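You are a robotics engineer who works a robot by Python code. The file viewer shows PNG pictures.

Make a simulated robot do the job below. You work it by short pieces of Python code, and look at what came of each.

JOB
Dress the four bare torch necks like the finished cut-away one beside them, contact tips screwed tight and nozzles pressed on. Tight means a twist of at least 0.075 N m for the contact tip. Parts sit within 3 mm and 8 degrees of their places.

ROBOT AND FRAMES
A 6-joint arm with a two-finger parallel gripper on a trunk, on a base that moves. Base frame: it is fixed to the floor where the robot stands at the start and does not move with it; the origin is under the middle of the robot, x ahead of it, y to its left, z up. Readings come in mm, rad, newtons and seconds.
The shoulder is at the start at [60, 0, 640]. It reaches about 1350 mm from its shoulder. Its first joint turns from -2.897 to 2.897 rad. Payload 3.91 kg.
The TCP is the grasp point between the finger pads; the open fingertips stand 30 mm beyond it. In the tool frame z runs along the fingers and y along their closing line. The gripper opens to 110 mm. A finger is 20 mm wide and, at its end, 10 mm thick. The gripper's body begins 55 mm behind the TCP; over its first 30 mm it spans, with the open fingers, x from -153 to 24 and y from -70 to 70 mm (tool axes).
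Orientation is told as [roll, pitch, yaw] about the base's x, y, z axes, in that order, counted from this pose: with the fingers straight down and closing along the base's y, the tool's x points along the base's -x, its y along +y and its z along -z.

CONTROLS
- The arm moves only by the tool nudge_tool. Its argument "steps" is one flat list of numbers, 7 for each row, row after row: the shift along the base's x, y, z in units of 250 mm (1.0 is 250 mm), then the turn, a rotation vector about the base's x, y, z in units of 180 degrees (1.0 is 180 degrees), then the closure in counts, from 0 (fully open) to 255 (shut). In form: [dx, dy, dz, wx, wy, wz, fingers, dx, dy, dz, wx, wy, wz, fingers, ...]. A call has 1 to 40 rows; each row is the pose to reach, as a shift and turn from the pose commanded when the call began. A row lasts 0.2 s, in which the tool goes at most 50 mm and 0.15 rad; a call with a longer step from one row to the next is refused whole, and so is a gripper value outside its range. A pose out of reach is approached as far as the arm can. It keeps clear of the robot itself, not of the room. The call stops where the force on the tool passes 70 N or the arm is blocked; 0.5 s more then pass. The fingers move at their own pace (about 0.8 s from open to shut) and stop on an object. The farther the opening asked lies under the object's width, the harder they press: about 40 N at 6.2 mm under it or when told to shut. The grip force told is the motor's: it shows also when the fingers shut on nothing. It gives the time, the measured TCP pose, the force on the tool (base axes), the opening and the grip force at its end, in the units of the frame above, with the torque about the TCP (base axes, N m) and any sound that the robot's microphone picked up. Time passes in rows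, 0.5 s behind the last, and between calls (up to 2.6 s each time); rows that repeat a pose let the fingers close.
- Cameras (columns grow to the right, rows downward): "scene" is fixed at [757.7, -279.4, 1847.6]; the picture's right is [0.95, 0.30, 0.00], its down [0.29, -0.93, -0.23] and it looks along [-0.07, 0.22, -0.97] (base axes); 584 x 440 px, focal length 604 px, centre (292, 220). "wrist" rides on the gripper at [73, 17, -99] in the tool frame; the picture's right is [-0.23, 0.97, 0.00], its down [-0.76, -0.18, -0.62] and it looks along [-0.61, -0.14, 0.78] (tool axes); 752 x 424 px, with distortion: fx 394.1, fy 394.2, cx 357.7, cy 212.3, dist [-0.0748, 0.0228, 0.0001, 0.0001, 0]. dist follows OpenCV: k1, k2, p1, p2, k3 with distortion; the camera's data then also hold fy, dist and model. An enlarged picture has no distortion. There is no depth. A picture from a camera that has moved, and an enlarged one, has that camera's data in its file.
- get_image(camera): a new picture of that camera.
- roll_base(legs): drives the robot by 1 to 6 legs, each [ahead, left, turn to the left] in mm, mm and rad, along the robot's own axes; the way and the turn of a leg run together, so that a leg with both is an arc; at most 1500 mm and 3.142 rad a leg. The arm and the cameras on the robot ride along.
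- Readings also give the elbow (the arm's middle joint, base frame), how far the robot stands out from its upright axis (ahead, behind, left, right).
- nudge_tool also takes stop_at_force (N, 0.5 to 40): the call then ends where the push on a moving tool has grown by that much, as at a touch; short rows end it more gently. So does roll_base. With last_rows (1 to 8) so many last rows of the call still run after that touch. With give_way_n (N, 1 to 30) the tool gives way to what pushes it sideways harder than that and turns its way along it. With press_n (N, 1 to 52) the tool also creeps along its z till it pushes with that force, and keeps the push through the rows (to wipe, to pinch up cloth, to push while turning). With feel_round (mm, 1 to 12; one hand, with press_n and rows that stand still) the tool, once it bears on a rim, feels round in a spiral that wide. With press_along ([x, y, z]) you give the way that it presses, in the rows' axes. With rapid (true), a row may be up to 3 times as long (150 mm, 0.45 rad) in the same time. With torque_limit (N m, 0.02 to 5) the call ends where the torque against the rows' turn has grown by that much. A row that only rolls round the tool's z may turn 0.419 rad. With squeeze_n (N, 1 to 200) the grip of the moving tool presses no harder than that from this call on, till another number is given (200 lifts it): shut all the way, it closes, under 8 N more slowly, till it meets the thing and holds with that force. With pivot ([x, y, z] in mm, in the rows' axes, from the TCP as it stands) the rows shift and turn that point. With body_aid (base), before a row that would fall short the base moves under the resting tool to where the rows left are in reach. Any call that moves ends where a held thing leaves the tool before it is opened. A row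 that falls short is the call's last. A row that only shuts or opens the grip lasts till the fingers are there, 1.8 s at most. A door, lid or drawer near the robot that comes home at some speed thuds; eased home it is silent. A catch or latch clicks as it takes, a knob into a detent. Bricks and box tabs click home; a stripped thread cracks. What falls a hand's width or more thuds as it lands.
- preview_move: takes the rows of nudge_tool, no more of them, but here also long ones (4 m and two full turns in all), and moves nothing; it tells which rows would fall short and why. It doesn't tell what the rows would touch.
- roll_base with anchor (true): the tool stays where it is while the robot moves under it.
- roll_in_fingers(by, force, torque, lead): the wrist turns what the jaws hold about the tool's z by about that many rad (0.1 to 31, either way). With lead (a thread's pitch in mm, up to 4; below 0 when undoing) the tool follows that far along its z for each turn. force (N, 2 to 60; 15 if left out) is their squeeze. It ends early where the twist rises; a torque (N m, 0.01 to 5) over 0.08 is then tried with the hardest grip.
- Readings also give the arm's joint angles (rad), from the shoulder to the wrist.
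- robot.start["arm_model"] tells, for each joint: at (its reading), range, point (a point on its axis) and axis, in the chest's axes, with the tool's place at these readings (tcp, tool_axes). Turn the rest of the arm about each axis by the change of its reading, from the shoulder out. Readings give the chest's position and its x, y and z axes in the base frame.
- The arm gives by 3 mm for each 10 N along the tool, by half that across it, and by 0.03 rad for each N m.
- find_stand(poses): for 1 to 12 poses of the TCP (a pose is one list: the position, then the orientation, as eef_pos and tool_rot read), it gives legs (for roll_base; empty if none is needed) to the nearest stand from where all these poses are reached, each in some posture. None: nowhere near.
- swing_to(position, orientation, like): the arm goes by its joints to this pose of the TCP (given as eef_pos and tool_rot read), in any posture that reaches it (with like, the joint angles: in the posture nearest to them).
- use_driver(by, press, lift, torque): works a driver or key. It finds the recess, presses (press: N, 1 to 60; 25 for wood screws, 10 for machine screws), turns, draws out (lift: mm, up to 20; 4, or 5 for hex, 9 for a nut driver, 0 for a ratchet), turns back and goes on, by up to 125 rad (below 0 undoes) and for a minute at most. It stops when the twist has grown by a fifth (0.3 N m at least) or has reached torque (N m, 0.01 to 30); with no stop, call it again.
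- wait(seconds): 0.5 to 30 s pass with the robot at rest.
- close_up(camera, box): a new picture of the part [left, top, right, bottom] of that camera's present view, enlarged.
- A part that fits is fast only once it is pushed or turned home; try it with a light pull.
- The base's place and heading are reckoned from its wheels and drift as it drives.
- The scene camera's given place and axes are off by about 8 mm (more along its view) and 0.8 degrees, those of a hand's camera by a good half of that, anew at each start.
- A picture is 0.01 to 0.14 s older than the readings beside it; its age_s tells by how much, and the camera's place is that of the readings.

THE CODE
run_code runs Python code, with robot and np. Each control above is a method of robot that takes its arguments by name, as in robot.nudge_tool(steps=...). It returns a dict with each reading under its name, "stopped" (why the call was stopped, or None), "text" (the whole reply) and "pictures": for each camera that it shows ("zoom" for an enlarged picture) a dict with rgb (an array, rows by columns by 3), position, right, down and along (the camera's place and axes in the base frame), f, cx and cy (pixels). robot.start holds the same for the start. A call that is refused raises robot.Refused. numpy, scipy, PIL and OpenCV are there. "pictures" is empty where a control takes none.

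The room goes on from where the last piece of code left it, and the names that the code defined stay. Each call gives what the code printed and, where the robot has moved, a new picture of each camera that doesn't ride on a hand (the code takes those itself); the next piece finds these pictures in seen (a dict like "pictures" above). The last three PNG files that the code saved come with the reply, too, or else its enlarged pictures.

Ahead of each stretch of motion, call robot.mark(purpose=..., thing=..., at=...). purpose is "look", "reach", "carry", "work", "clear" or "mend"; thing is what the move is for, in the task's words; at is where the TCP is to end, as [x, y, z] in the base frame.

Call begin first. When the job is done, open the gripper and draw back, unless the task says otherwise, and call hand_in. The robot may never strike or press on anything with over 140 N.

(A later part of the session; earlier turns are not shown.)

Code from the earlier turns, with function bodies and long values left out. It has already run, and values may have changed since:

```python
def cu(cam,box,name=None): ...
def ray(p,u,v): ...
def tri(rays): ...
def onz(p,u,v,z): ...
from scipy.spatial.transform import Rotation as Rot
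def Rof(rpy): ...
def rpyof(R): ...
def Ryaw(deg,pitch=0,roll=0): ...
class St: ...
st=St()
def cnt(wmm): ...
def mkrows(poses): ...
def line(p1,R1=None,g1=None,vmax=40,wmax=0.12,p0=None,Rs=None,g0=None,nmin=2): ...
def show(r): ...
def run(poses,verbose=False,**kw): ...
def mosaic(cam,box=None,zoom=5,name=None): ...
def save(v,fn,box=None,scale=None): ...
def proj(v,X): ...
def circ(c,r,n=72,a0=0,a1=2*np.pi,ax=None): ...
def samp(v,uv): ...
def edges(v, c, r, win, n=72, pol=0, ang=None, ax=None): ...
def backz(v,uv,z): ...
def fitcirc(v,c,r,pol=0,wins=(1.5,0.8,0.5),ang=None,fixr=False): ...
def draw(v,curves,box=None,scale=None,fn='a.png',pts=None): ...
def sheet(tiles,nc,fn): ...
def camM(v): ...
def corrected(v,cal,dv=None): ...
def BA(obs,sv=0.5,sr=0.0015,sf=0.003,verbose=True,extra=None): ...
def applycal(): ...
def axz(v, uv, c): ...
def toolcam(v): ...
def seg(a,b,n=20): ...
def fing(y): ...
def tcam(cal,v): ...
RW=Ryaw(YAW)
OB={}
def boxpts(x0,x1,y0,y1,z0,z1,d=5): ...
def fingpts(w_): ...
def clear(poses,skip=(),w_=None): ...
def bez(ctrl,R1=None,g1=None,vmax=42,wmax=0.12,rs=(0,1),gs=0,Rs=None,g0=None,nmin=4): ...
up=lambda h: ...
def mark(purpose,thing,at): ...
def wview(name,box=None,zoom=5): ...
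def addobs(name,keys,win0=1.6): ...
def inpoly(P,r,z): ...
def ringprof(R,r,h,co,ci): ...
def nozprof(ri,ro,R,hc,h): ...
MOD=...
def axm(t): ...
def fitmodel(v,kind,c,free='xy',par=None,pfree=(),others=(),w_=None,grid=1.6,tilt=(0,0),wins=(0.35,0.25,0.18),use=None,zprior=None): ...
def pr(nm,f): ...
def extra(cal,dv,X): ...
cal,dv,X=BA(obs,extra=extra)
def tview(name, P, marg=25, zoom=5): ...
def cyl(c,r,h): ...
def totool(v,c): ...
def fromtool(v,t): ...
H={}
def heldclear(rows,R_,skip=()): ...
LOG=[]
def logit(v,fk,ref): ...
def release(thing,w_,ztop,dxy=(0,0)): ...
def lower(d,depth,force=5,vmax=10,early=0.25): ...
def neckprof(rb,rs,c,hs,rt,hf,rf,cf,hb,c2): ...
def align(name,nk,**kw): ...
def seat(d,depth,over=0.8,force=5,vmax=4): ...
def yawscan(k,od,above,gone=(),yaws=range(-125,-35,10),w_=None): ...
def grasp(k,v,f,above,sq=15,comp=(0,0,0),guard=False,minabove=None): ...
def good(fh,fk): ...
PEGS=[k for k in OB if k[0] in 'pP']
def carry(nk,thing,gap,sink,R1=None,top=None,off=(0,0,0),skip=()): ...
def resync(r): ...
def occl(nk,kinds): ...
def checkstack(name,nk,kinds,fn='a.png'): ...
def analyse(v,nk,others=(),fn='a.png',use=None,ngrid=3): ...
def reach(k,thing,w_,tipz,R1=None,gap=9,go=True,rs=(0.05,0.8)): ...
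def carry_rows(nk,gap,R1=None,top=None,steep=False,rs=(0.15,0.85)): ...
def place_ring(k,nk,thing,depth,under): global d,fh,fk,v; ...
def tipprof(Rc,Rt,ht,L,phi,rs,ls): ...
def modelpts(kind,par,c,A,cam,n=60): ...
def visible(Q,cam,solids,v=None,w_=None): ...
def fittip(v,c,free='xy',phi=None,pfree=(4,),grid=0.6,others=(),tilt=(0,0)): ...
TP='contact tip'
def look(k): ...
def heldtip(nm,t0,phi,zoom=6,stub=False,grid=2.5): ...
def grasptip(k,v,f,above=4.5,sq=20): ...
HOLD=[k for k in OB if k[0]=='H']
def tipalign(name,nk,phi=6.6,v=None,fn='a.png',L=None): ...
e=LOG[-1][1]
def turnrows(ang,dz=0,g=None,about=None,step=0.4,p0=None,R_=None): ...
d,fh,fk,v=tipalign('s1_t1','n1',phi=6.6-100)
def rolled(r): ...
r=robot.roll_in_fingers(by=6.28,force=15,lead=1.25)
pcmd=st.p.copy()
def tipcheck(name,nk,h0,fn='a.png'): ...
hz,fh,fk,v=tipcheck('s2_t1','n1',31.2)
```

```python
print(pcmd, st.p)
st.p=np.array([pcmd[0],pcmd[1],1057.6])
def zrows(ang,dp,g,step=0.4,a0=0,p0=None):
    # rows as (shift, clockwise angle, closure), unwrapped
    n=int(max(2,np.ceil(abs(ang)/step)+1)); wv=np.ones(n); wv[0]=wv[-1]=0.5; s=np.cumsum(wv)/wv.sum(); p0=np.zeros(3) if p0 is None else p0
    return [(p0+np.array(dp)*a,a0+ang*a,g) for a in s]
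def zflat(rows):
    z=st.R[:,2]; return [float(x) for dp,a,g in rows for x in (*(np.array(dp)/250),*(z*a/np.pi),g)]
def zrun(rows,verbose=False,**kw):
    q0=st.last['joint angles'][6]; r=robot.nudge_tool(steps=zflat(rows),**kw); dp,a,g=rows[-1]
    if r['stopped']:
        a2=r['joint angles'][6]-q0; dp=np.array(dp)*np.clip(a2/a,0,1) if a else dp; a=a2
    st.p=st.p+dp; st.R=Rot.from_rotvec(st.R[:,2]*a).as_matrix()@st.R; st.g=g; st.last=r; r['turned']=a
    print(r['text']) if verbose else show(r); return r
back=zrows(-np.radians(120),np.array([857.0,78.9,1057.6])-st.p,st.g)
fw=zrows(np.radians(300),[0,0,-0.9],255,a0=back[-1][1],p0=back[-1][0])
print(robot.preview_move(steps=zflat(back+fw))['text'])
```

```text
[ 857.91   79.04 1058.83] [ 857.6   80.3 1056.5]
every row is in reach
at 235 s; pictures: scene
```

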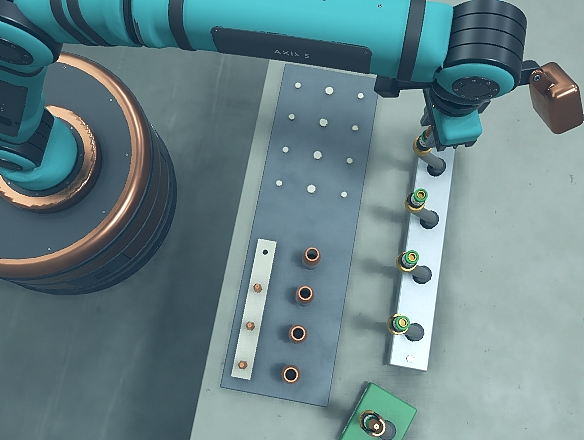

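```python
mark('work',TP,[X['n1'][0],X['n1'][1],1054.5])
back=zrows(-np.radians(120),[-0.2,-0.1,0],st.g)
r=zrun(back+[(back[-1][0],back[-1][1],255)],squeeze_n=12)
r=zrun(zrows(np.radians(300),[0,0,-0.9],255),torque_limit=0.07,verbose=True)
hz,fh,fk,v=tipcheck('s3_t1','n1',30.5)
```

```text
t 237.4 pos [858.0, 80.3, 1056.6] rot [-0.005, -0.002, 2.562] F [0.4, 0.3, 0.4] M [-0.04, 0.09, -0.03] w 13.6 gf 9.3 stop None
clock: 240.9
eef_pos: [857.4, 79.7, 1057.9]
tool_rot: [0.002, -0.002, -2.684]
wrist_force: [4.8, -2.8, 1.1]
moment: [-0.02, -0.13, 0.02]
grip_width: 13.5
grip_force: 9.3
joint angles: [-0.101, 0.361, 0.0, 1.133, -0.003, 1.644, 2.782]
elbow: [311.5, 25.6, 1178.4]
joints allow a turn about the tool's z of: [0.175, -5.76]
robot x, y, heading: [-3.8, 0.7, -0.001]
stands out: [955.0, 304.0, 305.0, 305.0]
chest position: [63.4, -0.4, 639.0]
chest axes: [[1.0, -0.0002, -0.0051], [0.0002, 1.0, -0.0002], [0.0051, 0.0002, 1.0]]
tip rel [-0.1   0.07 30.43] coaxial h 30.54 tilt [-0.07 -0.04] phi 28.7 e 0.012/0.021 in tool [-0.13 -0.12  5.58]
true-cmd [-1.    0.68  0.34] q [-0.101, 0.361, 0.0, 1.133, -0.003, 1.644, 2.782]
at 241 s; pictures: scene, a.png
```

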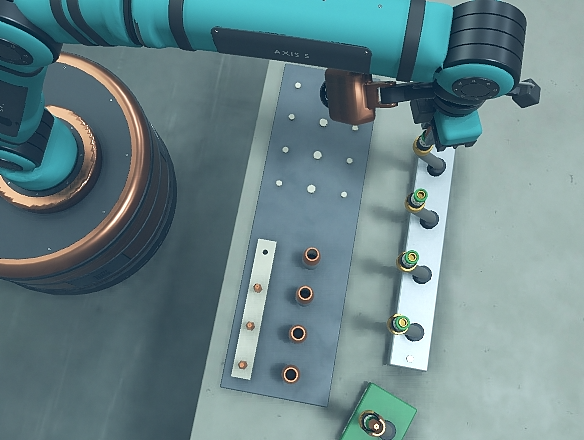

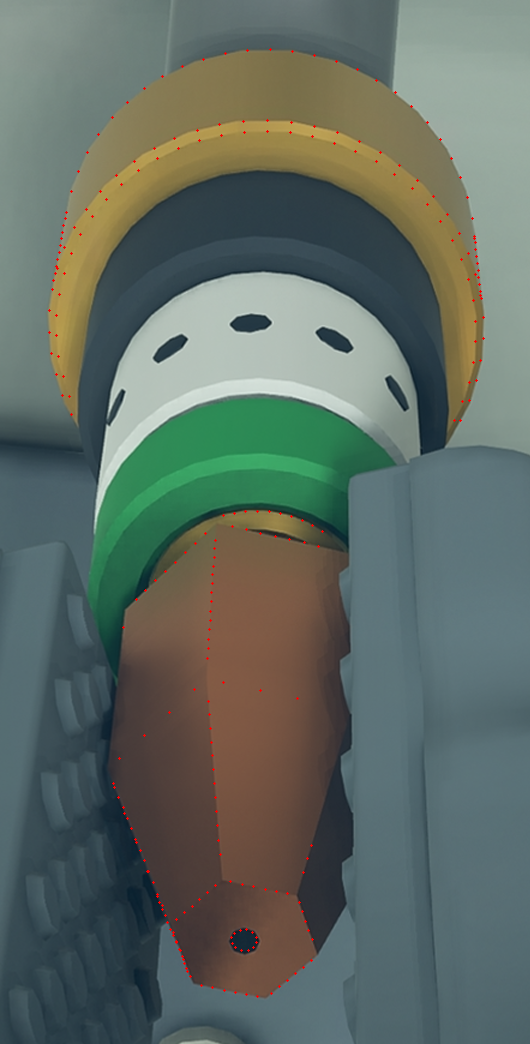

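```python
def stroke(back_deg,fw_deg,sq=12,dxy=(0,0),dzb=0,tl=0.07,step=0.4,fstep=None):
    go=cnt(22)
    back=zrows(-np.radians(back_deg),[dxy[0],dxy[1],dzb],go,step=step)
    r=zrun([(np.zeros(3),0,go)]+back+[(back[-1][0],back[-1][1],255)],squeeze_n=sq)
    return zrun(zrows(np.radians(fw_deg),[0,0,-fw_deg/360],255,step=fstep or step),torque_limit=tl)
r=stroke(300,300); assert not r['stopped']
r=stroke(300,300)
hz,fh,fk,v=tipcheck('s4_t1','n1',28.8)
```

```text
t 246.1 pos [856.4, 79.0, 1056.6] rot [-0.008, -0.003, 2.562] F [-0.4, 2.0, 0.8] M [0.06, 0.0, 0.04] w 13.6 gf 9.5 stop None
t 249.7 pos [855.8, 79.3, 1055.8] rot [-0.002, 0.001, -2.683] F [5.0, -0.1, 0.8] M [0.04, -0.07, 0.0] w 13.1 gf 8.2 stop None
t 254.8 pos [855.5, 79.7, 1056.3] rot [-0.001, 0.001, 2.561] F [-0.5, -0.3, 0.2] M [-0.02, -0.02, -0.02] w 13.0 gf 9.4 stop None
t 258.3 pos [857.1, 78.8, 1055.8] rot [-0.003, 0.002, -2.685] F [2.8, 0.4, -0.4] M [-0.09, -0.1, 0.01] w 11.7 gf 12.8 stop None
tip rel [-0.31 -0.14 27.92] coaxial h 28.38 tilt [ 0.13 -0.02] phi 56.3 e 0.012/0.019 in tool [-0.3  -0.17  6.04]
true-cmd [-1.05  0.45 -0.05] q [-0.098, 0.36, 0.0, 1.138, 0.005, 1.637, 2.784]
at 258 s; pictures: scene, a.png
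```

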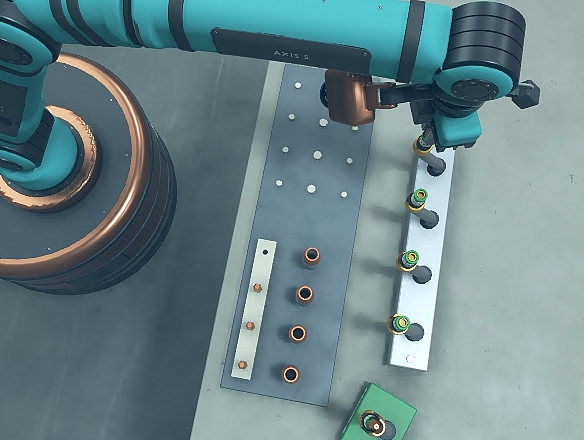

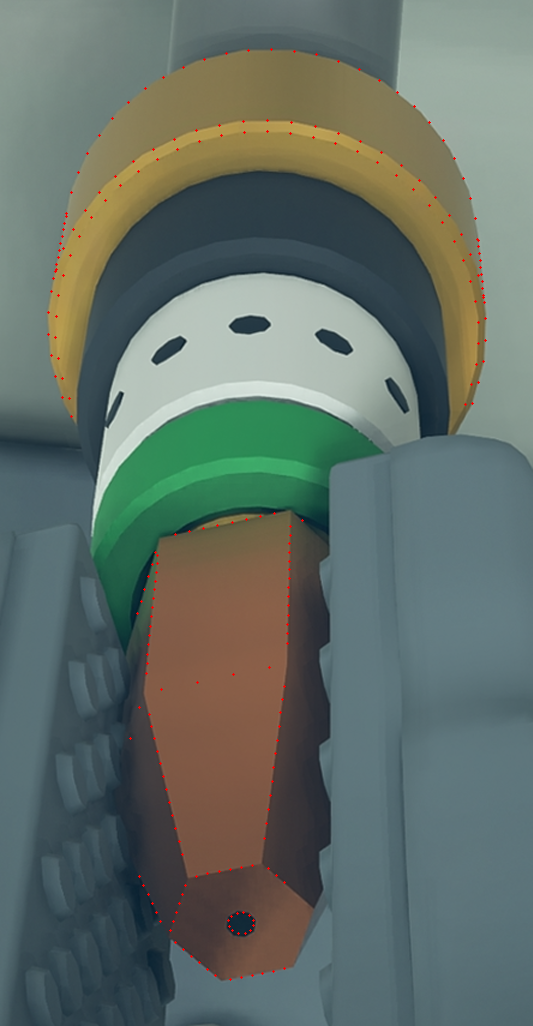

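```python
go=cnt(22)
back=zrows(-np.radians(180),[-0.3,0,0],go)
r=zrun([(np.zeros(3),0,go)]+back+[(back[-1][0],back[-1][1],255)],squeeze_n=22)
r=zrun(zrows(np.radians(170),[0,0,-0.3],255,step=0.1),torque_limit=0.12,verbose=True); print(np.degrees(r['turned']))
hz,fh,fk,v=tipcheck('s5_t1','n1',28.1)
```

```text
t 262.0 pos [856.8, 78.8, 1056.1] rot [-0.005, 0.001, 0.464] F [0.8, -1.2, 1.3] M [0.01, -0.03, 0.0] w 11.6 gf 19.3 stop None
clock: 266.8
eef_pos: [856.9, 79.1, 1055.8]
tool_rot: [0.001, -0.002, -1.335]
wrist_force: [0.0, -0.8, 0.3]
moment: [0.0, 0.0, -0.04]
grip_width: 11.3
grip_force: 19.0
joint angles: [-0.099, 0.361, 0.0, 1.136, -0.002, 1.639, 1.435]
elbow: [310.0, 25.9, 1177.7]
joints allow a turn about the tool's z of: [1.571, -4.363]
robot x, y, heading: [-3.8, 0.7, -0.001]
stands out: [917.0, 305.0, 305.0, 305.0]
chest position: [63.1, -0.3, 639.0]
chest axes: [[1.0, -0.0001, -0.0047], [0.0001, 1.0, -0.0003], [0.0047, 0.0003, 1.0]]
stopped in row 20: the torque grew by the amount asked; the commanded pose is now the measured one
103.13240312354819
tip rel [ 0.07 -0.29 27.69] coaxial h 28.09 tilt [0.17 0.09] phi 13.7 e 0.011/0.019 in tool [-0.45 -0.14  6.39]
true-cmd [-0.67  0.83  0.25] q [-0.099, 0.361, 0.0, 1.136, -0.002, 1.639, 1.435]
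at 267 s; pictures: scene, a.png
```

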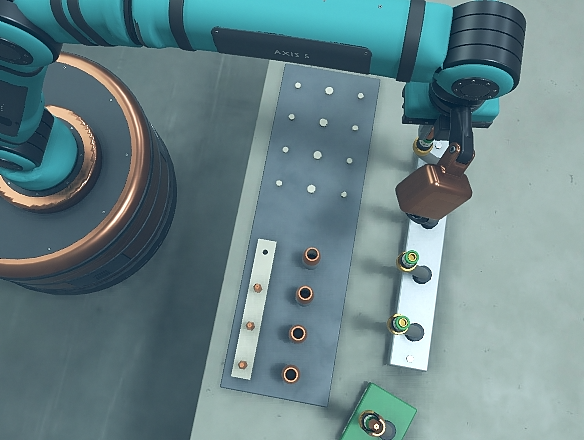

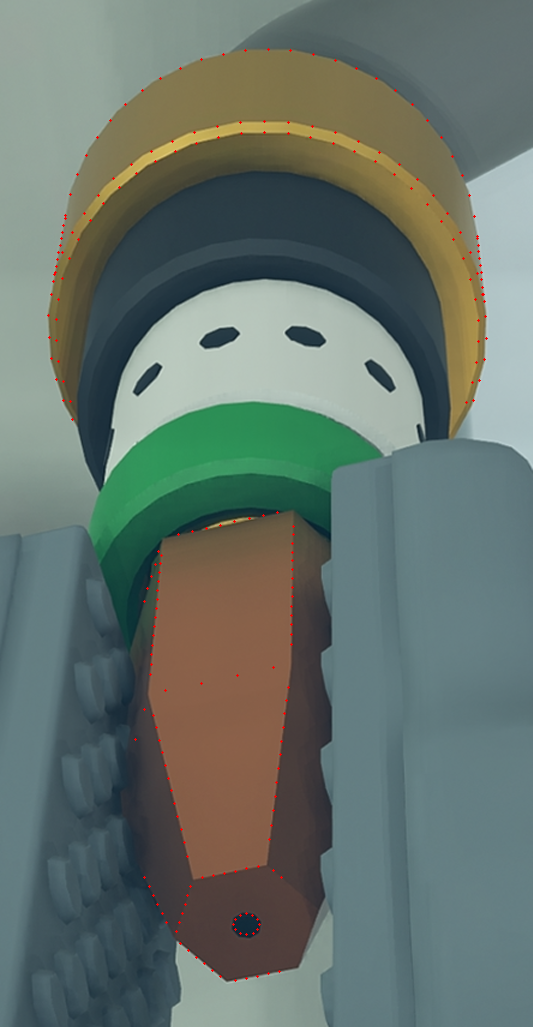

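```python
r=zrun(zrows(np.radians(25),[0,0,0],255,step=0.03),torque_limit=0.12,verbose=True); print(np.degrees(r['turned']))
hz,fh,fk,v=tipcheck('s6_t1','n1',28.0)
```

```text
clock: 267.8
eef_pos: [857.0, 79.2, 1055.7]
tool_rot: [-0.002, -0.002, -1.357]
wrist_force: [-0.3, -0.2, 1.0]
moment: [-0.02, 0.03, -0.13]
grip_width: 11.3
grip_force: 19.2
joint angles: [-0.099, 0.363, 0.0, 1.134, -0.003, 1.642, 1.456]
elbow: [311.1, 23.4, 1177.3]
joints allow a turn about the tool's z of: [1.396, -4.363]
robot x, y, heading: [-3.8, 0.7, -0.001]
stands out: [917.0, 305.0, 305.0, 305.0]
chest position: [63.0, -0.3, 639.0]
chest axes: [[1.0, 0.0, -0.0045], [0.0, 1.0, -0.0003], [0.0045, 0.0003, 1.0]]
stopped in row 3: the torque grew by the amount asked; the commanded pose is now the measured one
1.2032113697747235
tip rel [ 0.03 -0.25 27.69] coaxial h 28.03 tilt [0.12 0.05] phi 12.1 e 0.014/0.019 in tool [-0.45 -0.16  6.24]
true-cmd [-0.66  0.88  0.09] q [-0.099, 0.363, 0.0, 1.134, -0.003, 1.642, 1.456]
at 268 s; pictures: scene, a.png
```

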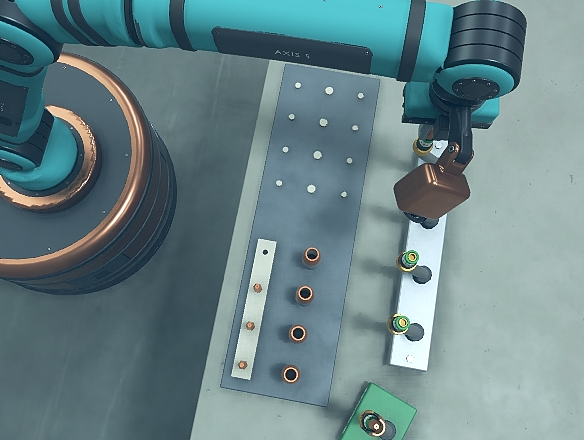

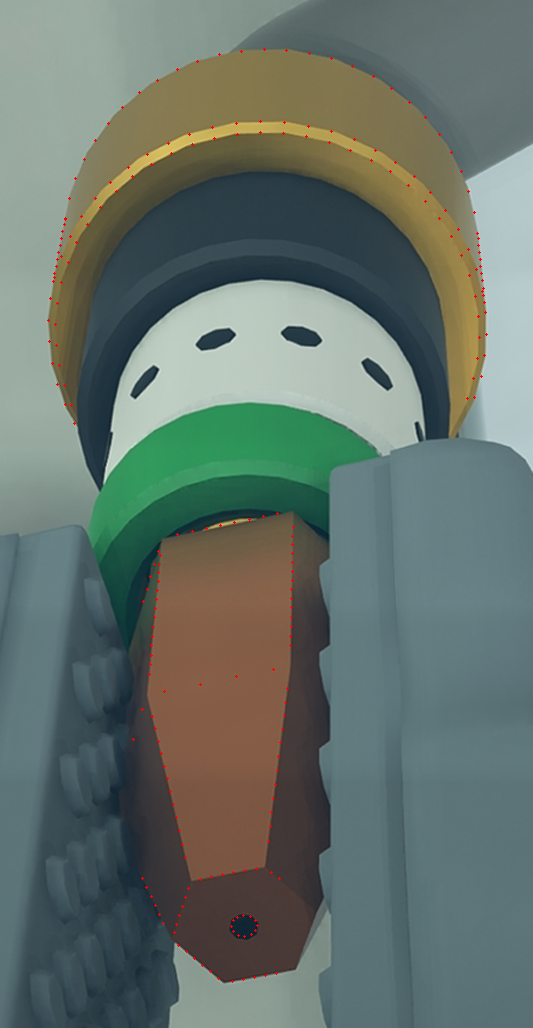

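```python
rows=zrows(np.radians(3),[0,0,0],255,step=0.03)
r=zrun(rows,verbose=True)
hz,fh,fk,v=tipcheck('s7_t1','n1',28.0)
```

```text
clock: 268.5
eef_pos: [857.0, 79.1, 1055.7]
tool_rot: [-0.004, -0.004, -1.396]
wrist_force: [-0.8, 0.0, 1.6]
moment: [-0.02, 0.0, 0.16]
grip_width: 11.3
grip_force: 19.3
joint angles: [-0.099, 0.363, 0.0, 1.134, -0.003, 1.644, 1.496]
elbow: [311.1, 23.4, 1177.3]
joints allow a turn about the tool's z of: [1.396, -4.363]
robot x, y, heading: [-3.8, 0.7, -0.001]
stands out: [917.0, 305.0, 305.0, 305.0]
chest position: [63.0, -0.3, 639.0]
chest axes: [[1.0, 0.0, -0.0046], [0.0, 1.0, -0.0003], [0.0046, 0.0003, 1.0]]
tip rel [-0.04 -0.29 27.69] coaxial h 28.10 tilt [ 0.15 -0.01] phi 10.7 e 0.015/0.020 in tool [-0.38 -0.19  6.23]
true-cmd [-0.67  0.78  0.09] q [-0.099, 0.363, 0.0, 1.134, -0.003, 1.644, 1.496]
at 269 s; pictures: scene, a.png
```

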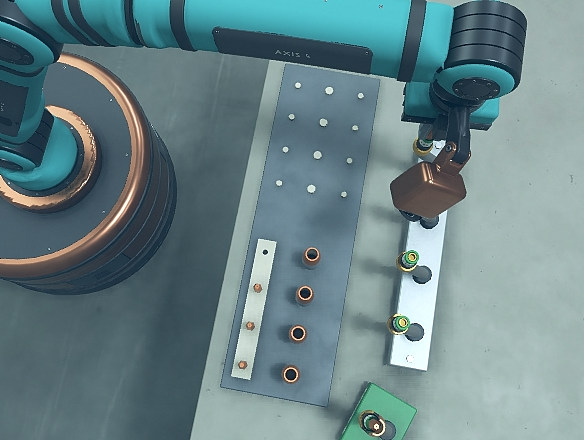

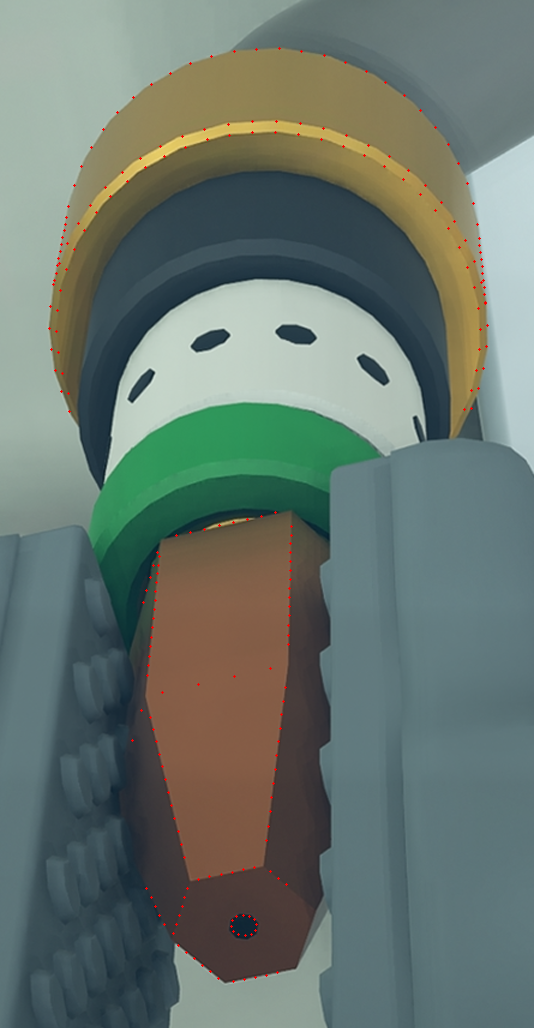

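```python
def setob(nk,r_,top): OB[nk]=(X[nk][0],X[nk][1],r_,top)
setob('n1',7.3,1049.2)
release(TP,26,1049)
hz,fh,fk,v=tipcheck('c_t1','n1',28.0,fn='d.png')
# re-base the tracked command on this free-air reading
rr=np.array(st.last['tool_rot']); print(rr,rpyof(st.R))
```

```text
t 270.0 pos [857.5, 80.3, 1086.4] rot [-0.004, -0.004, -1.405] F [0.3, -0.5, -0.3] M [0.02, 0.02, 0.02] w 25.4 gf 0.0 stop None
tip rel [-0.09 -0.38 27.38] coaxial h 28.09 tilt [ 0.14 -0.07] phi 10.6 e 0.012/0.020 in tool [-0.5  -0.37 38.75]
true-cmd [-0.41  0.91 -0.85] q [-0.101, 0.377, 0.0, 1.052, -0.003, 1.712, 1.506]
[-0.   -0.   -1.41] [ 0.    0.   -1.41]
at 270 s; pictures: scene, d.png
```

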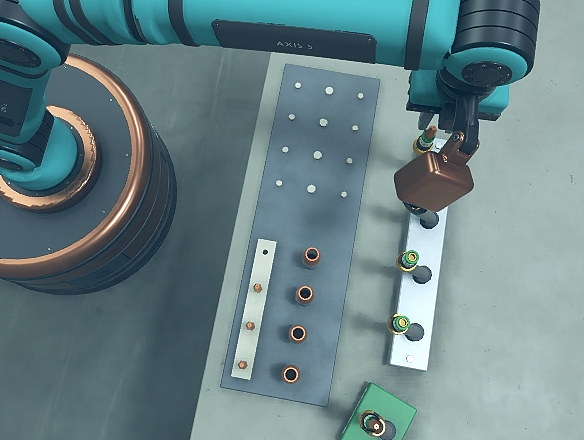

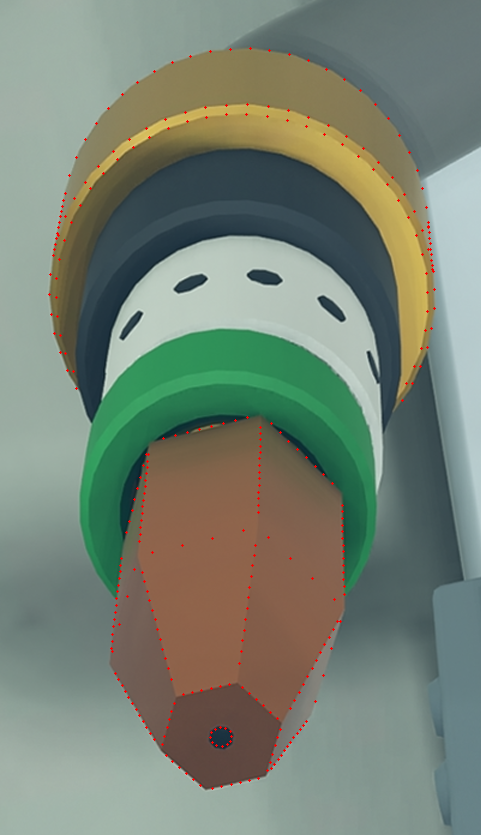

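```python
st.R=Rof([-0.003,-0.003,-1.405]); st.p=st.p+[-0.2,0.4,-0.3]
v,f=reach('t2',TP,26,X['t2'][2]-28+4.5,R1=RW,gap=6)
v,f=grasptip('t2',v,f)
```

```text
reach t2 15 {'body': (60.9, 'z3', 14), 'fing': (8.5, 't2', 14)}
t 274.0 pos [676.7, -188.5, 937.4] rot [0.005, 0.001, -1.454] F [0.0, 0.6, 0.5] M [0.02, -0.03, 0.01] w 25.4 gf 0.0 stop None
t2 fit-X [0.61 0.63 0.67] phi 6.5 e 0.018 175 in tool [ 0.92 -0.39 35.78]
true-cmd [ 0.41 -1.04 -0.22] q [0.3, 0.086, 0.0, 1.717, 0.003, 1.332, 1.154]
t 276.6 pos [676.0, -189.8, 909.4] rot [0.003, 0.004, -1.453] F [0.5, 0.4, 1.3] M [-0.03, 0.0, -0.03] w 11.8 gf 17.5 stop None
tip in tool [ 0.59 -0.09  7.94] tilt [0.16 0.12] phi 6.8 e 0.014 110
at 277 s; pictures: scene, b.png, c.png
```

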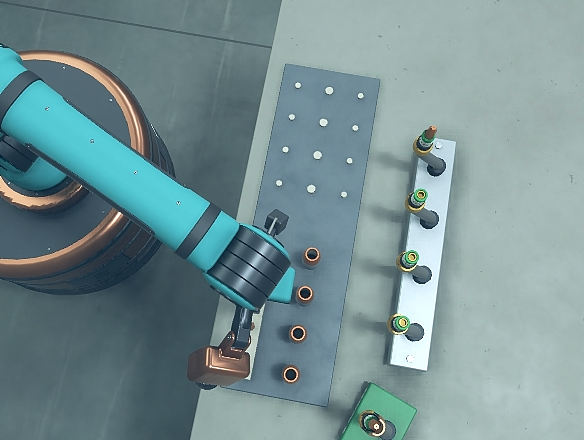

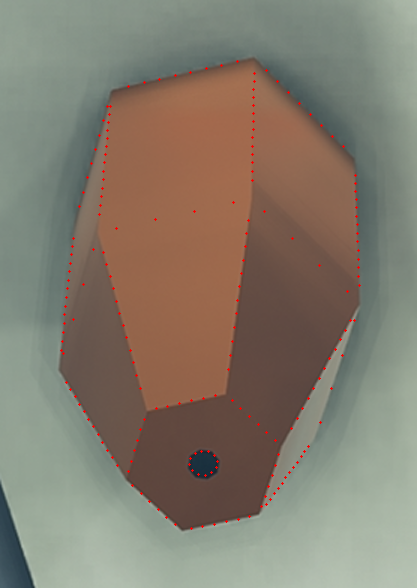

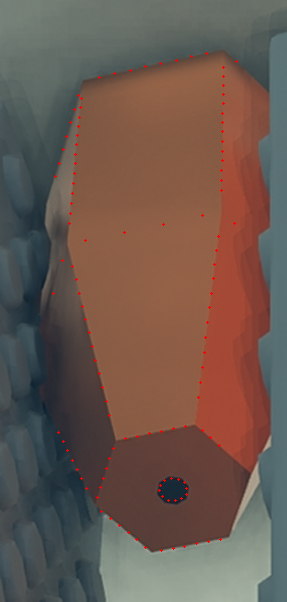

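```python
RS=Ryaw(-23.4)
def insert_tip(k,nk):
    global d,fh,fk,v,r
    H['h']=34.6
    rows,tg=carry_rows(nk,5,RS,rs=(0.15,0.9)); c=clear(rows,w_=12); hc=heldclear(rows,7.2,skip=PEGS+HOLD); print(len(rows),c,hc); assert c['body'][0]>10 and hc[0]>4
    mark('carry',TP,tg-up(7)); r=run(rows)
    d,fh,fk,v=tipalign('a_'+k,nk); assert good(fh,fk) and d[2]<-2.5
    e=LOG[-1][1]
    r=run(line(st.p+d+[0.55,0.5,0.6]*e+up(2.2),vmax=2.5))
    d,fh,fk,v=tipalign('a1_'+k,nk); assert good(fh,fk)
    if np.hypot(*d[:2])>0.9:
        e=LOG[-1][1]; r=run(line(st.p+[d[0]+0.2*e[0],d[1]+0.2*e[1],min(0,d[2]+1.6)],vmax=2.5))
        d,fh,fk,v=tipalign('a1b_'+k,nk); assert good(fh,fk)
    e=LOG[-1][1]
    r=seat(d+0.2*e,3.0,over=0.3,force=3,vmax=1.5)
    d,fh,fk,v=tipalign('a2_'+k,nk); resync(r); H['t']=totool(v,fh['c'])
    return fh['c'][2]-fk['c'][2]
h=insert_tip('t2','n2')
```

```text
15 {'body': (36.5, 'z3', 0), 'fing': (9.4, 'H20', 0)} (5.0, 'n2', 14)
t 280.5 pos [867.6, -9.7, 1068.8] rot [0.002, 0.004, -0.414] F [1.0, -0.8, 0.4] M [-0.01, 0.01, 0.02] w 11.8 gf 17.3 stop None
tip tool [ 0.62 -0.1   7.94] tilt [-0.05  0.26] phi 6.4 e 0.011 112 | neck-X [-0.16 -0.58 -1.36] e 0.019 192 | move [-0.22 -1.25 -5.52] top above neck 39.71
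true-cmd [0.44 1.25 0.11] q [0.012, 0.382, 0.0, 1.08, 0.003, 1.677, 0.401]
t 281.3 pos [868.2, -10.5, 1066.5] rot [0.002, 0.004, -0.414] F [-0.6, 0.9, 0.3] M [-0.01, 0.0, 0.0] w 11.8 gf 17.6 stop None
tip tool [ 0.58 -0.11  8.  ] tilt [-0.05  0.27] phi 6.1 e 0.011 111 | neck-X [-1.46 -1.26 -1.4 ] e 0.020 170 | move [-0.01  0.74 -3.18] top above neck 37.38
true-cmd [ 0.19 -0.09  1.08] q [0.014, 0.38, 0.0, 1.086, 0.003, 1.674, 0.398]
t 283.1 pos [867.7, -9.6, 1061.8] rot [0.0, 0.004, -0.416] F [0.8, -2.7, -0.9] M [-0.01, -0.01, -0.02] w 11.8 gf 17.9 stop stopped in row 6: the force on the tool changed by as much as was asked; the commanded pose now lies on the row's line, as far along as the tool got
tip tool [-0.01 -0.15  8.14] tilt [-0.07  0.15] phi 6.3 e 0.010 107 | neck-X [-1.23 -0.59 -0.56] e 0.019 151 | move [-0.22  0.19  1.54] top above neck 32.66
true-cmd [-0.24  0.05  2.78] q [0.012, 0.377, 0.0, 1.1, 0.002, 1.662, 0.4]
at 283 s; pictures: scene, a.png
```

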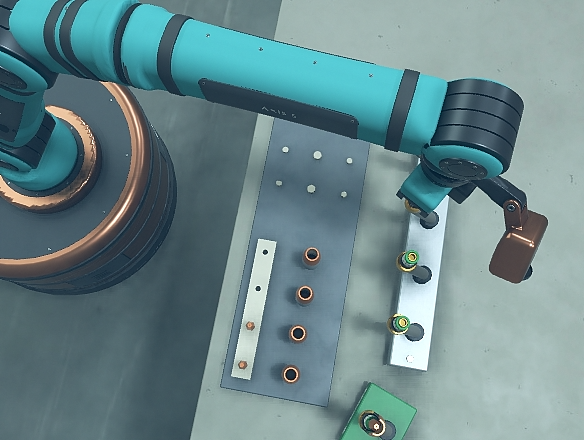

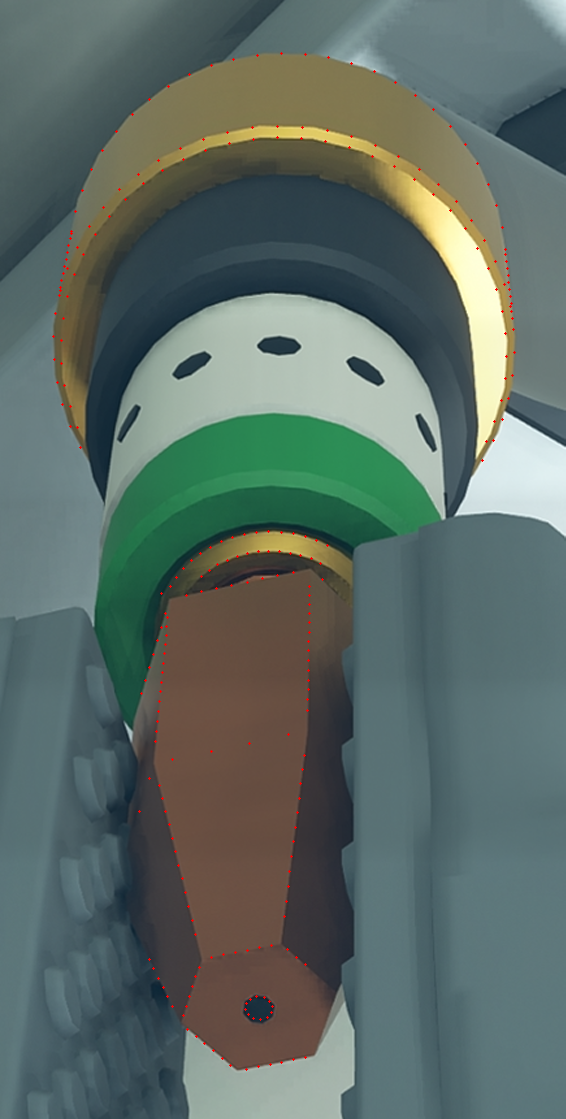

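```python
PITCH=1.2
def stroke(back_deg,fw_deg,sq=12,dxy=(0,0),dzb=0,tl=0.07,fstep=0.4):
    go=cnt(22)
    back=zrows(-np.radians(back_deg),[dxy[0],dxy[1],dzb],go)
    r=zrun([(np.zeros(3),0,go)]+back+[(back[-1][0],back[-1][1],255)],squeeze_n=sq)
    r=zrun(zrows(np.radians(fw_deg),[0,0,-PITCH*fw_deg/360],255,step=fstep),torque_limit=tl)
    if 'sound' in r['text'] or 'crack' in r['text']: print(r['text'])
    return r
def start_thread(k,nk):
    global r,hz,fh,fk,v
    mark('work',TP,st.p-up(4.6))
    a=min(np.radians(140),2.78-st.last['joint angles'][6])
    r=zrun(zrows(a,[0,0,-0.3],255,step=0.35),press_n=3,torque_limit=0.07); assert not r['stopped']
    hz,fh,fk,v=tipcheck('s1_'+k,nk,32.3)
    return np.degrees(a)
tot=start_thread('t2','n2')
e=LOG[-1][1]; st.p[2]+=e[2]-0.3*r['wrist_force'][2]
for i in range(3):
    r=stroke(300,300,dzb=-1.0 if i==0 else 0); tot+=np.degrees(r['turned']); assert not r['stopped']
hz,fh,fk,v=tipcheck('s2_t2','n2',29.3); print(tot)
```

```text
t 285.4 pos [867.3, -9.5, 1061.3] rot [0.005, 0.003, -2.792] F [2.6, -1.9, 3.3] M [-0.16, -0.06, 0.03] w 11.8 gf 17.5 stop None
tip rel [-0.31 -0.09 32.29] coaxial h 32.75 tilt [ 0.13 -0.17] phi 50.1 e 0.012/0.018 in tool [ 0.02 -0.04  8.  ]
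true-cmd [-1.   -0.07 -0.19] q [0.012, 0.374, 0.0, 1.107, -0.003, 1.653, 2.78]
t 289.9 pos [867.0, -9.8, 1058.7] rot [0.006, -0.001, 2.446] F [-1.9, 0.8, 0.2] M [0.01, 0.01, 0.0] w 12.2 gf 8.0 stop None
t 293.6 pos [866.4, -10.2, 1057.8] rot [0.007, 0.0, -2.791] F [0.5, -2.5, -0.1] M [0.04, -0.02, 0.0] w 12.2 gf 7.1 stop None
t 298.3 pos [866.7, -9.8, 1058.2] rot [0.007, 0.0, 2.448] F [0.8, 0.8, 0.7] M [0.0, -0.01, 0.01] w 12.2 gf 9.0 stop None
t 301.8 pos [866.8, -10.5, 1057.4] rot [0.004, 0.006, -2.796] F [1.5, -1.9, 0.4] M [-0.1, -0.03, 0.03] w 12.2 gf 7.8 stop None
t 306.7 pos [867.2, -10.2, 1057.9] rot [0.006, 0.0, 2.449] F [-0.2, -2.1, 1.3] M [-0.03, -0.01, 0.03] w 12.2 gf 8.1 stop None
t 310.2 pos [867.9, -10.7, 1056.3] rot [0.001, 0.002, -2.798] F [0.3, -1.5, 0.3] M [-0.1, -0.02, 0.03] w 12.2 gf 8.8 stop None
tip rel [-0.29 -0.18 28.96] coaxial h 29.39 tilt [0.19 0.  ] phi 50.8 e 0.010/0.018 in tool [-0.03 -0.08  6.23]
true-cmd [-0.88 -0.19 -0.1 ] q [0.012, 0.374, 0.0, 1.117, -0.002, 1.646, 2.786]
1036.363955241136
at 310 s; pictures: scene, a.png
```

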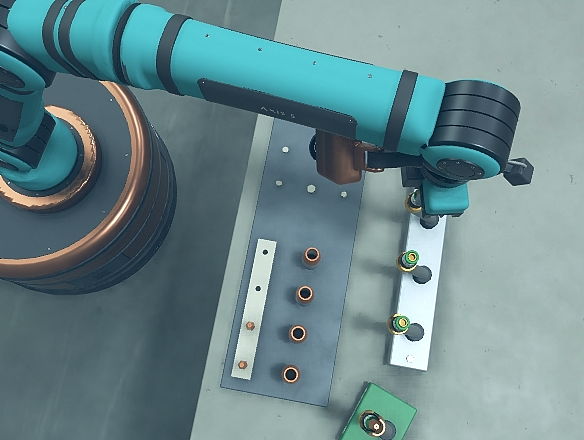

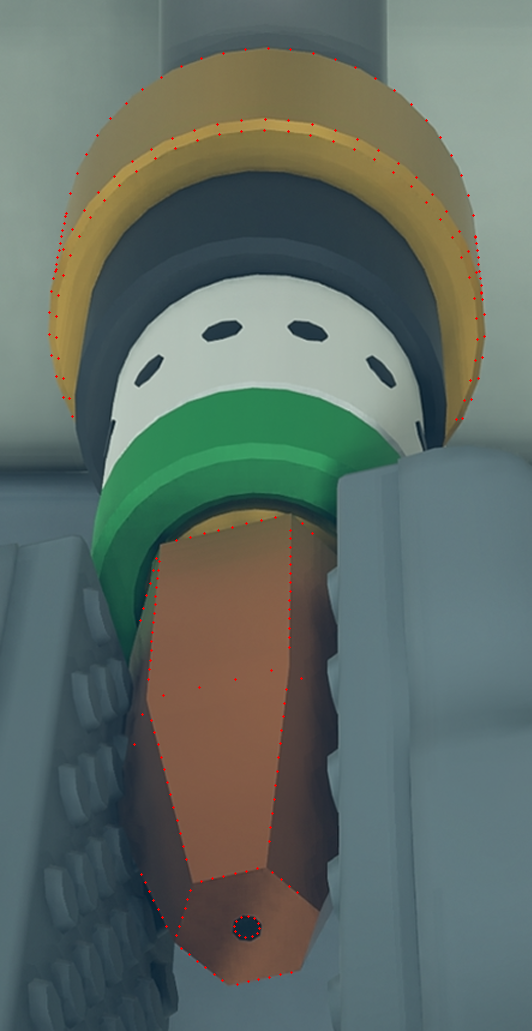

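```python
def tighten(k,nk,back=120):
    global r,hz,fh,fk,v
    r=stroke(back,back-3,sq=22,tl=0.11,fstep=0.1); t=np.degrees(r['turned']); print('turned',t)
    if r['stopped']:
        r=zrun(zrows(np.radians(4),[0,0,0],255,step=0.035)); print([l for l in r['text'].split('\n') if not l.split(':')[0] in ('clock','eef_pos','tool_rot','wrist_force','grip_width','grip_force','joint angles','elbow','robot x, y, heading','stands out','chest position','chest axes')])
    hz,fh,fk,v=tipcheck('s5_'+k,nk,28.1); return t
r=stroke(300,300); tot+=np.degrees(r['turned']); assert not r['stopped']
tot+=tighten('t2','n2'); print(tot)
```

```text
t 314.9 pos [866.8, -10.6, 1055.9] rot [0.003, 0.001, 2.448] F [-2.4, -0.5, -1.2] M [-0.01, -0.01, -0.02] w 12.2 gf 8.1 stop None
t 318.5 pos [866.7, -10.0, 1055.3] rot [0.007, 0.003, -2.793] F [1.7, -2.5, 0.8] M [0.0, -0.04, 0.06] w 12.2 gf 7.8 stop None
t 321.4 pos [866.8, -9.9, 1055.5] rot [0.003, 0.0, -0.697] F [0.0, 1.6, 1.4] M [-0.05, 0.05, 0.03] w 11.7 gf 19.0 stop None
t 326.6 pos [867.0, -10.8, 1053.7] rot [0.004, -0.001, -2.734] F [0.3, -2.0, -0.1] M [0.0, -0.03, 0.04] w 11.6 gf 18.8 stop None
turned 117.0
tip rel [-0.24 -0.02 27.55] coaxial h 27.88 tilt [ 0.04 -0.05] phi 53.7 e 0.012/0.020 in tool [-0.51 -0.07  5.73]
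true-cmd [-0.38  0.2  -0.63] q [0.01, 0.374, 0.0, 1.119, -0.003, 1.642, 2.723]
1453.363955241136
at 327 s; pictures: scene, a.png
```

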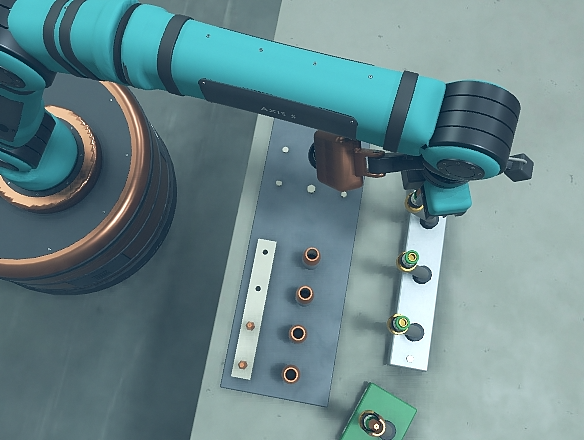

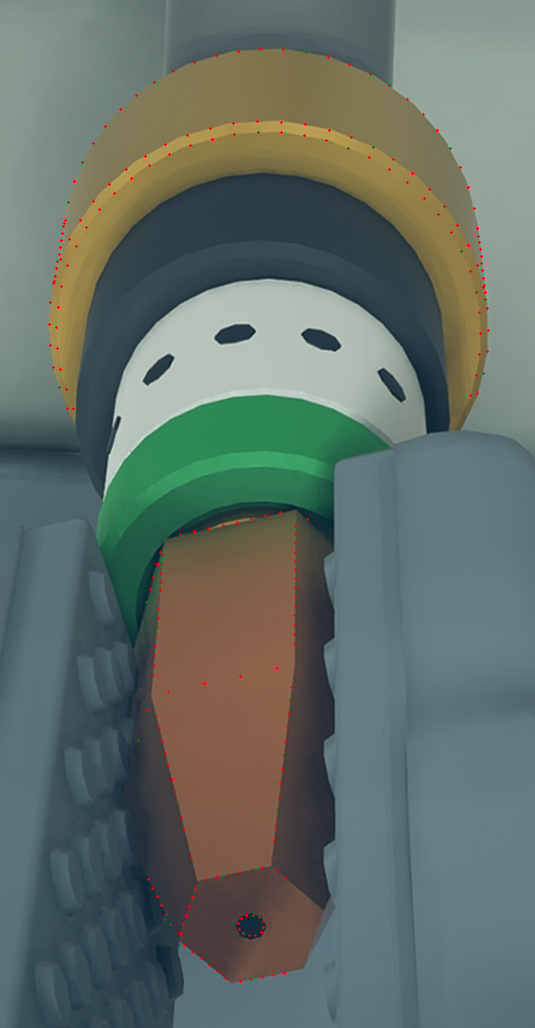

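```python
KNOWN={'stopped','clock','eef_pos','tool_rot','wrist_force','mean force','moment','grip_width','grip_force','joint angles','elbow','robot x, y, heading','stands out','chest position','chest axes','text','pictures','turned'}
def show(r):
    print('t',r['clock'],'pos',r['eef_pos'],'rot',r['tool_rot'],'F',r['wrist_force'],'M',r['moment'],'w',r['grip_width'],'gf',r['grip_force'],'stop',r['stopped'])
    for l in r['text'].split('\n'):
        if l.split(':')[0] not in KNOWN and not l.startswith(('joints allow','stopped')): print('   >>',l)
tot+=tighten('t2','n2'); print(tot)
```

```text
t 329.5 pos [866.4, -10.5, 1054.6] rot [0.003, 0.003, -0.641] F [2.7, -0.8, 1.2] M [0.01, -0.02, -0.02] w 11.7 gf 19.7 stop None
t 330.4 pos [866.5, -10.5, 1054.6] rot [0.001, 0.003, -0.662] F [-0.4, 0.6, 1.0] M [0.0, 0.0, -0.1] w 11.7 gf 19.8 stop stopped in row 2: the torque grew by the amount asked; the commanded pose is now the measured one
turned 1.2032113697747298
t 331.2 pos [866.4, -10.3, 1054.6] rot [-0.001, 0.003, -0.715] F [0.8, -2.1, 0.1] M [-0.01, -0.02, 0.26] w 11.8 gf 20.8 stop None
['moment: [-0.01, -0.02, 0.26]', "joints allow a turn about the tool's z of: [2.269, -3.665]"]
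tip rel [ 0.19 -0.12 27.76] coaxial h 28.04 tilt [-0.01  0.16] phi 53.5 e 0.014/0.021 in tool [-0.45 -0.09  5.69]
true-cmd [-0.69  0.29 -0.45] q [0.012, 0.374, 0.0, 1.117, 0.002, 1.648, 0.703]
1454.5671666109106
at 331 s; pictures: scene, a.png
```

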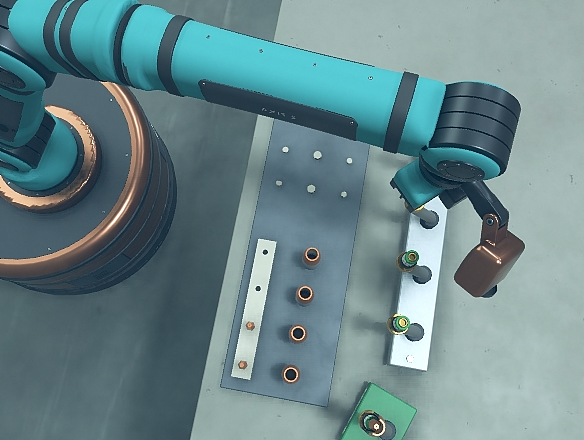

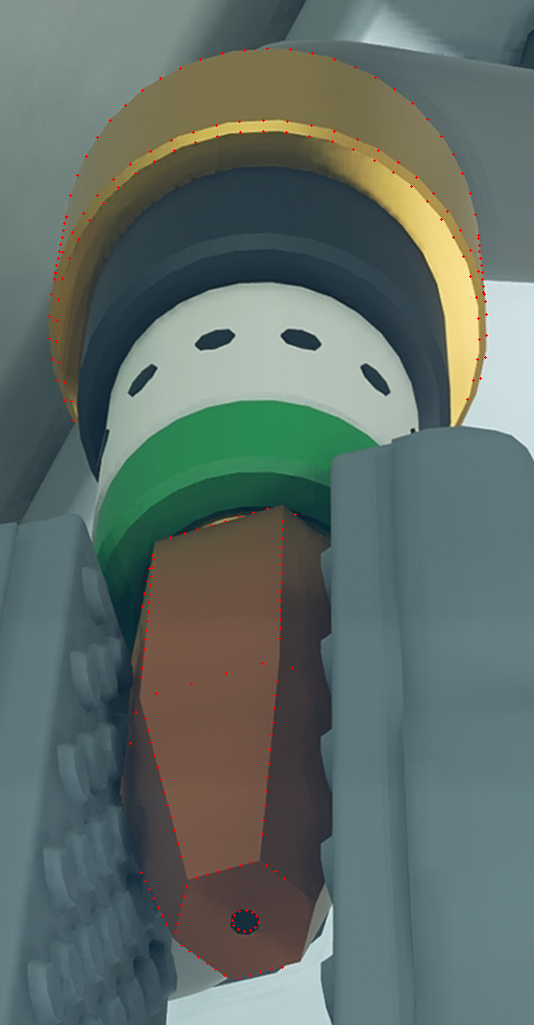

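```python
setob('n2',7.3,1049.2)
release(TP,26,1049)
hz,fh,fk,v=tipcheck('c_t2','n2',28.0,fn='d.png')
rr=np.array(st.last['tool_rot']); print(rr,np.round(rpyof(st.R),4).tolist())
```

```text
t 332.6 pos [867.5, -9.2, 1087.4] rot [0.006, 0.002, -0.73] F [-0.9, 0.7, -0.3] M [-0.01, -0.01, 0.02] w 26.0 gf 0.0 stop None
tip rel [ 0.31 -0.24 27.41] coaxial h 28.08 tilt [0.04 0.18] phi 53.6 e 0.010/0.024 in tool [-1.02 -1.19 39.16]
true-cmd [-0.26  1.23 -0.4 ] q [0.012, 0.386, 0.0, 1.038, 0.003, 1.71, 0.717]
[ 0.01  0.   -0.73] [0.0, 0.0, -0.7325]
at 333 s; pictures: scene, d.png
```

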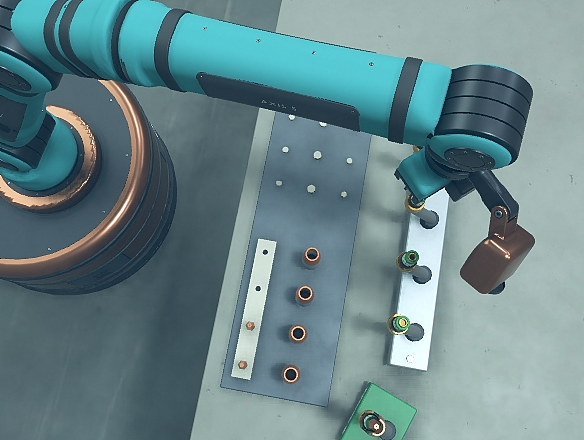

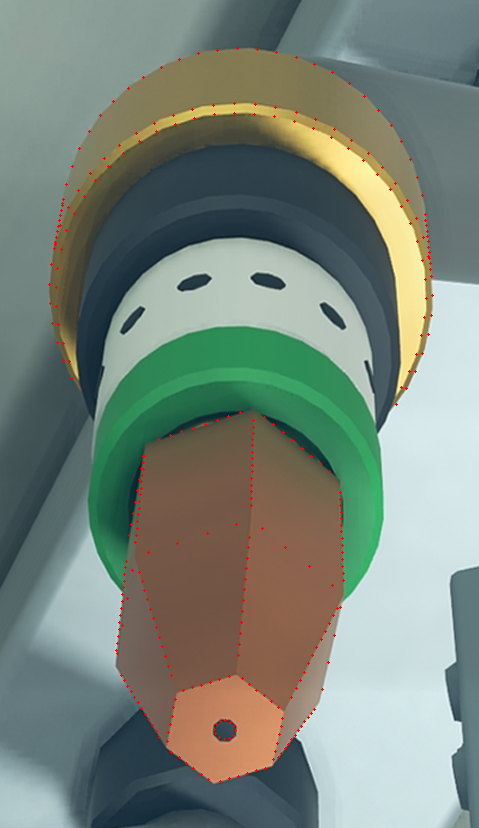

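```python
st.R=Rof([0.003,0.002,-0.731]); st.p=st.p+[-0.3,0.3,-0.3]
for k in ['t3','t4']: print(k,clear([(np.array([*X[k][:2],X[k][2]-28+4.5+30]),RS,cnt(26))],skip=[k]))
v,f=reach('t3',TP,26,X['t3'][2]-28+4.5,R1=RS,gap=6)
v,f=grasptip('t3',v,f)
h=insert_tip('t3','n3'); print(h)
```

```text
t3 {'body': (31.4, 'z3', 0), 'fing': (4.2, 'H20', 0)}
t4 {'body': (18.5, 'sample', 0), 'fing': (4.3, 'H44', 0)}
reach t3 15 {'body': (46.8, 'sample', 10), 'fing': (8.5, 't3', 14)}
t 336.6 pos [682.6, -247.5, 938.6] rot [0.005, 0.002, -0.408] F [-0.8, 0.8, -0.4] M [-0.02, 0.01, 0.04] w 26.0 gf 0.0 stop None
t3 fit-X [-1.61  1.05 -0.04] phi 6.6 e 0.013 191 in tool [ 0.03 -0.14 36.44]
true-cmd [ 0.21 -0.01  0.44] q [0.38, 0.129, 0.0, 1.663, 0.003, 1.347, 0.026]
t 339.3 pos [683.1, -247.2, 907.5] rot [0.003, 0.004, -0.408] F [0.0, -0.3, -1.1] M [0.0, 0.01, -0.01] w 11.8 gf 18.0 stop None
tip in tool [-0.24 -0.38  5.37] tilt [ 0.57 -0.07] phi 7.4 e 0.012 101
14 {'body': (36.8, 'z3', 0), 'fing': (9.7, 'H36', 0)} (5.0, 'n3', 13)
t 343.0 pos [876.2, -98.3, 1065.5] rot [0.0, 0.003, -0.406] F [0.4, -0.1, -0.4] M [-0.04, -0.03, -0.02] w 11.8 gf 17.5 stop None
tip tool [-0.24 -0.34  5.37] tilt [ 0.45 -0.03] phi 7.5 e 0.011 107 | neck-X [ 0.48  0.2  -0.95] e 0.020 174 | move [ 0.82 -1.43 -5.74] top above neck 39.94
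true-cmd [-0.83  1.12  0.33] q [0.12, 0.41, 0.0, 1.042, 0.002, 1.688, 0.286]
t 343.8 pos [876.9, -100.4, 1063.2] rot [0.0, 0.003, -0.406] F [0.2, -0.2, 0.8] M [0.02, -0.02, 0.02] w 11.8 gf 17.9 stop None
tip tool [-0.27 -0.34  5.38] tilt [ 0.54 -0.07] phi 7.5 e 0.013 106 | neck-X [ 0.13 -1.86 -1.34] e 0.025 175 | move [-0.08  0.03 -2.87] top above neck 37.07
true-cmd [-0.35  0.49  0.82] q [0.122, 0.412, 0.0, 1.045, 0.002, 1.682, 0.284]
t 345.5 pos [877.5, -100.2, 1059.6] rot [0.0, 0.003, -0.406] F [0.2, -0.8, -0.9] M [-0.01, -0.03, -0.03] w 11.8 gf 17.0 stop stopped in row 6: the force on the tool changed by as much as was asked; the commanded pose now lies on the row's line, as far along as the tool got
tip tool [-0.27 -0.17  5.54] tilt [0.02 0.17] phi 7.5 e 0.011 104 | neck-X [ 0.28 -0.4  -0.96] e 0.020 157 | move [-0.3   0.24  1.74] top above neck 32.46
true-cmd [0.11 0.31 2.38] q [0.122, 0.41, 0.0, 1.056, 0.002, 1.676, 0.284]
32.46120464076853
at 345 s; pictures: scene, b.png, c.png, a.png
```

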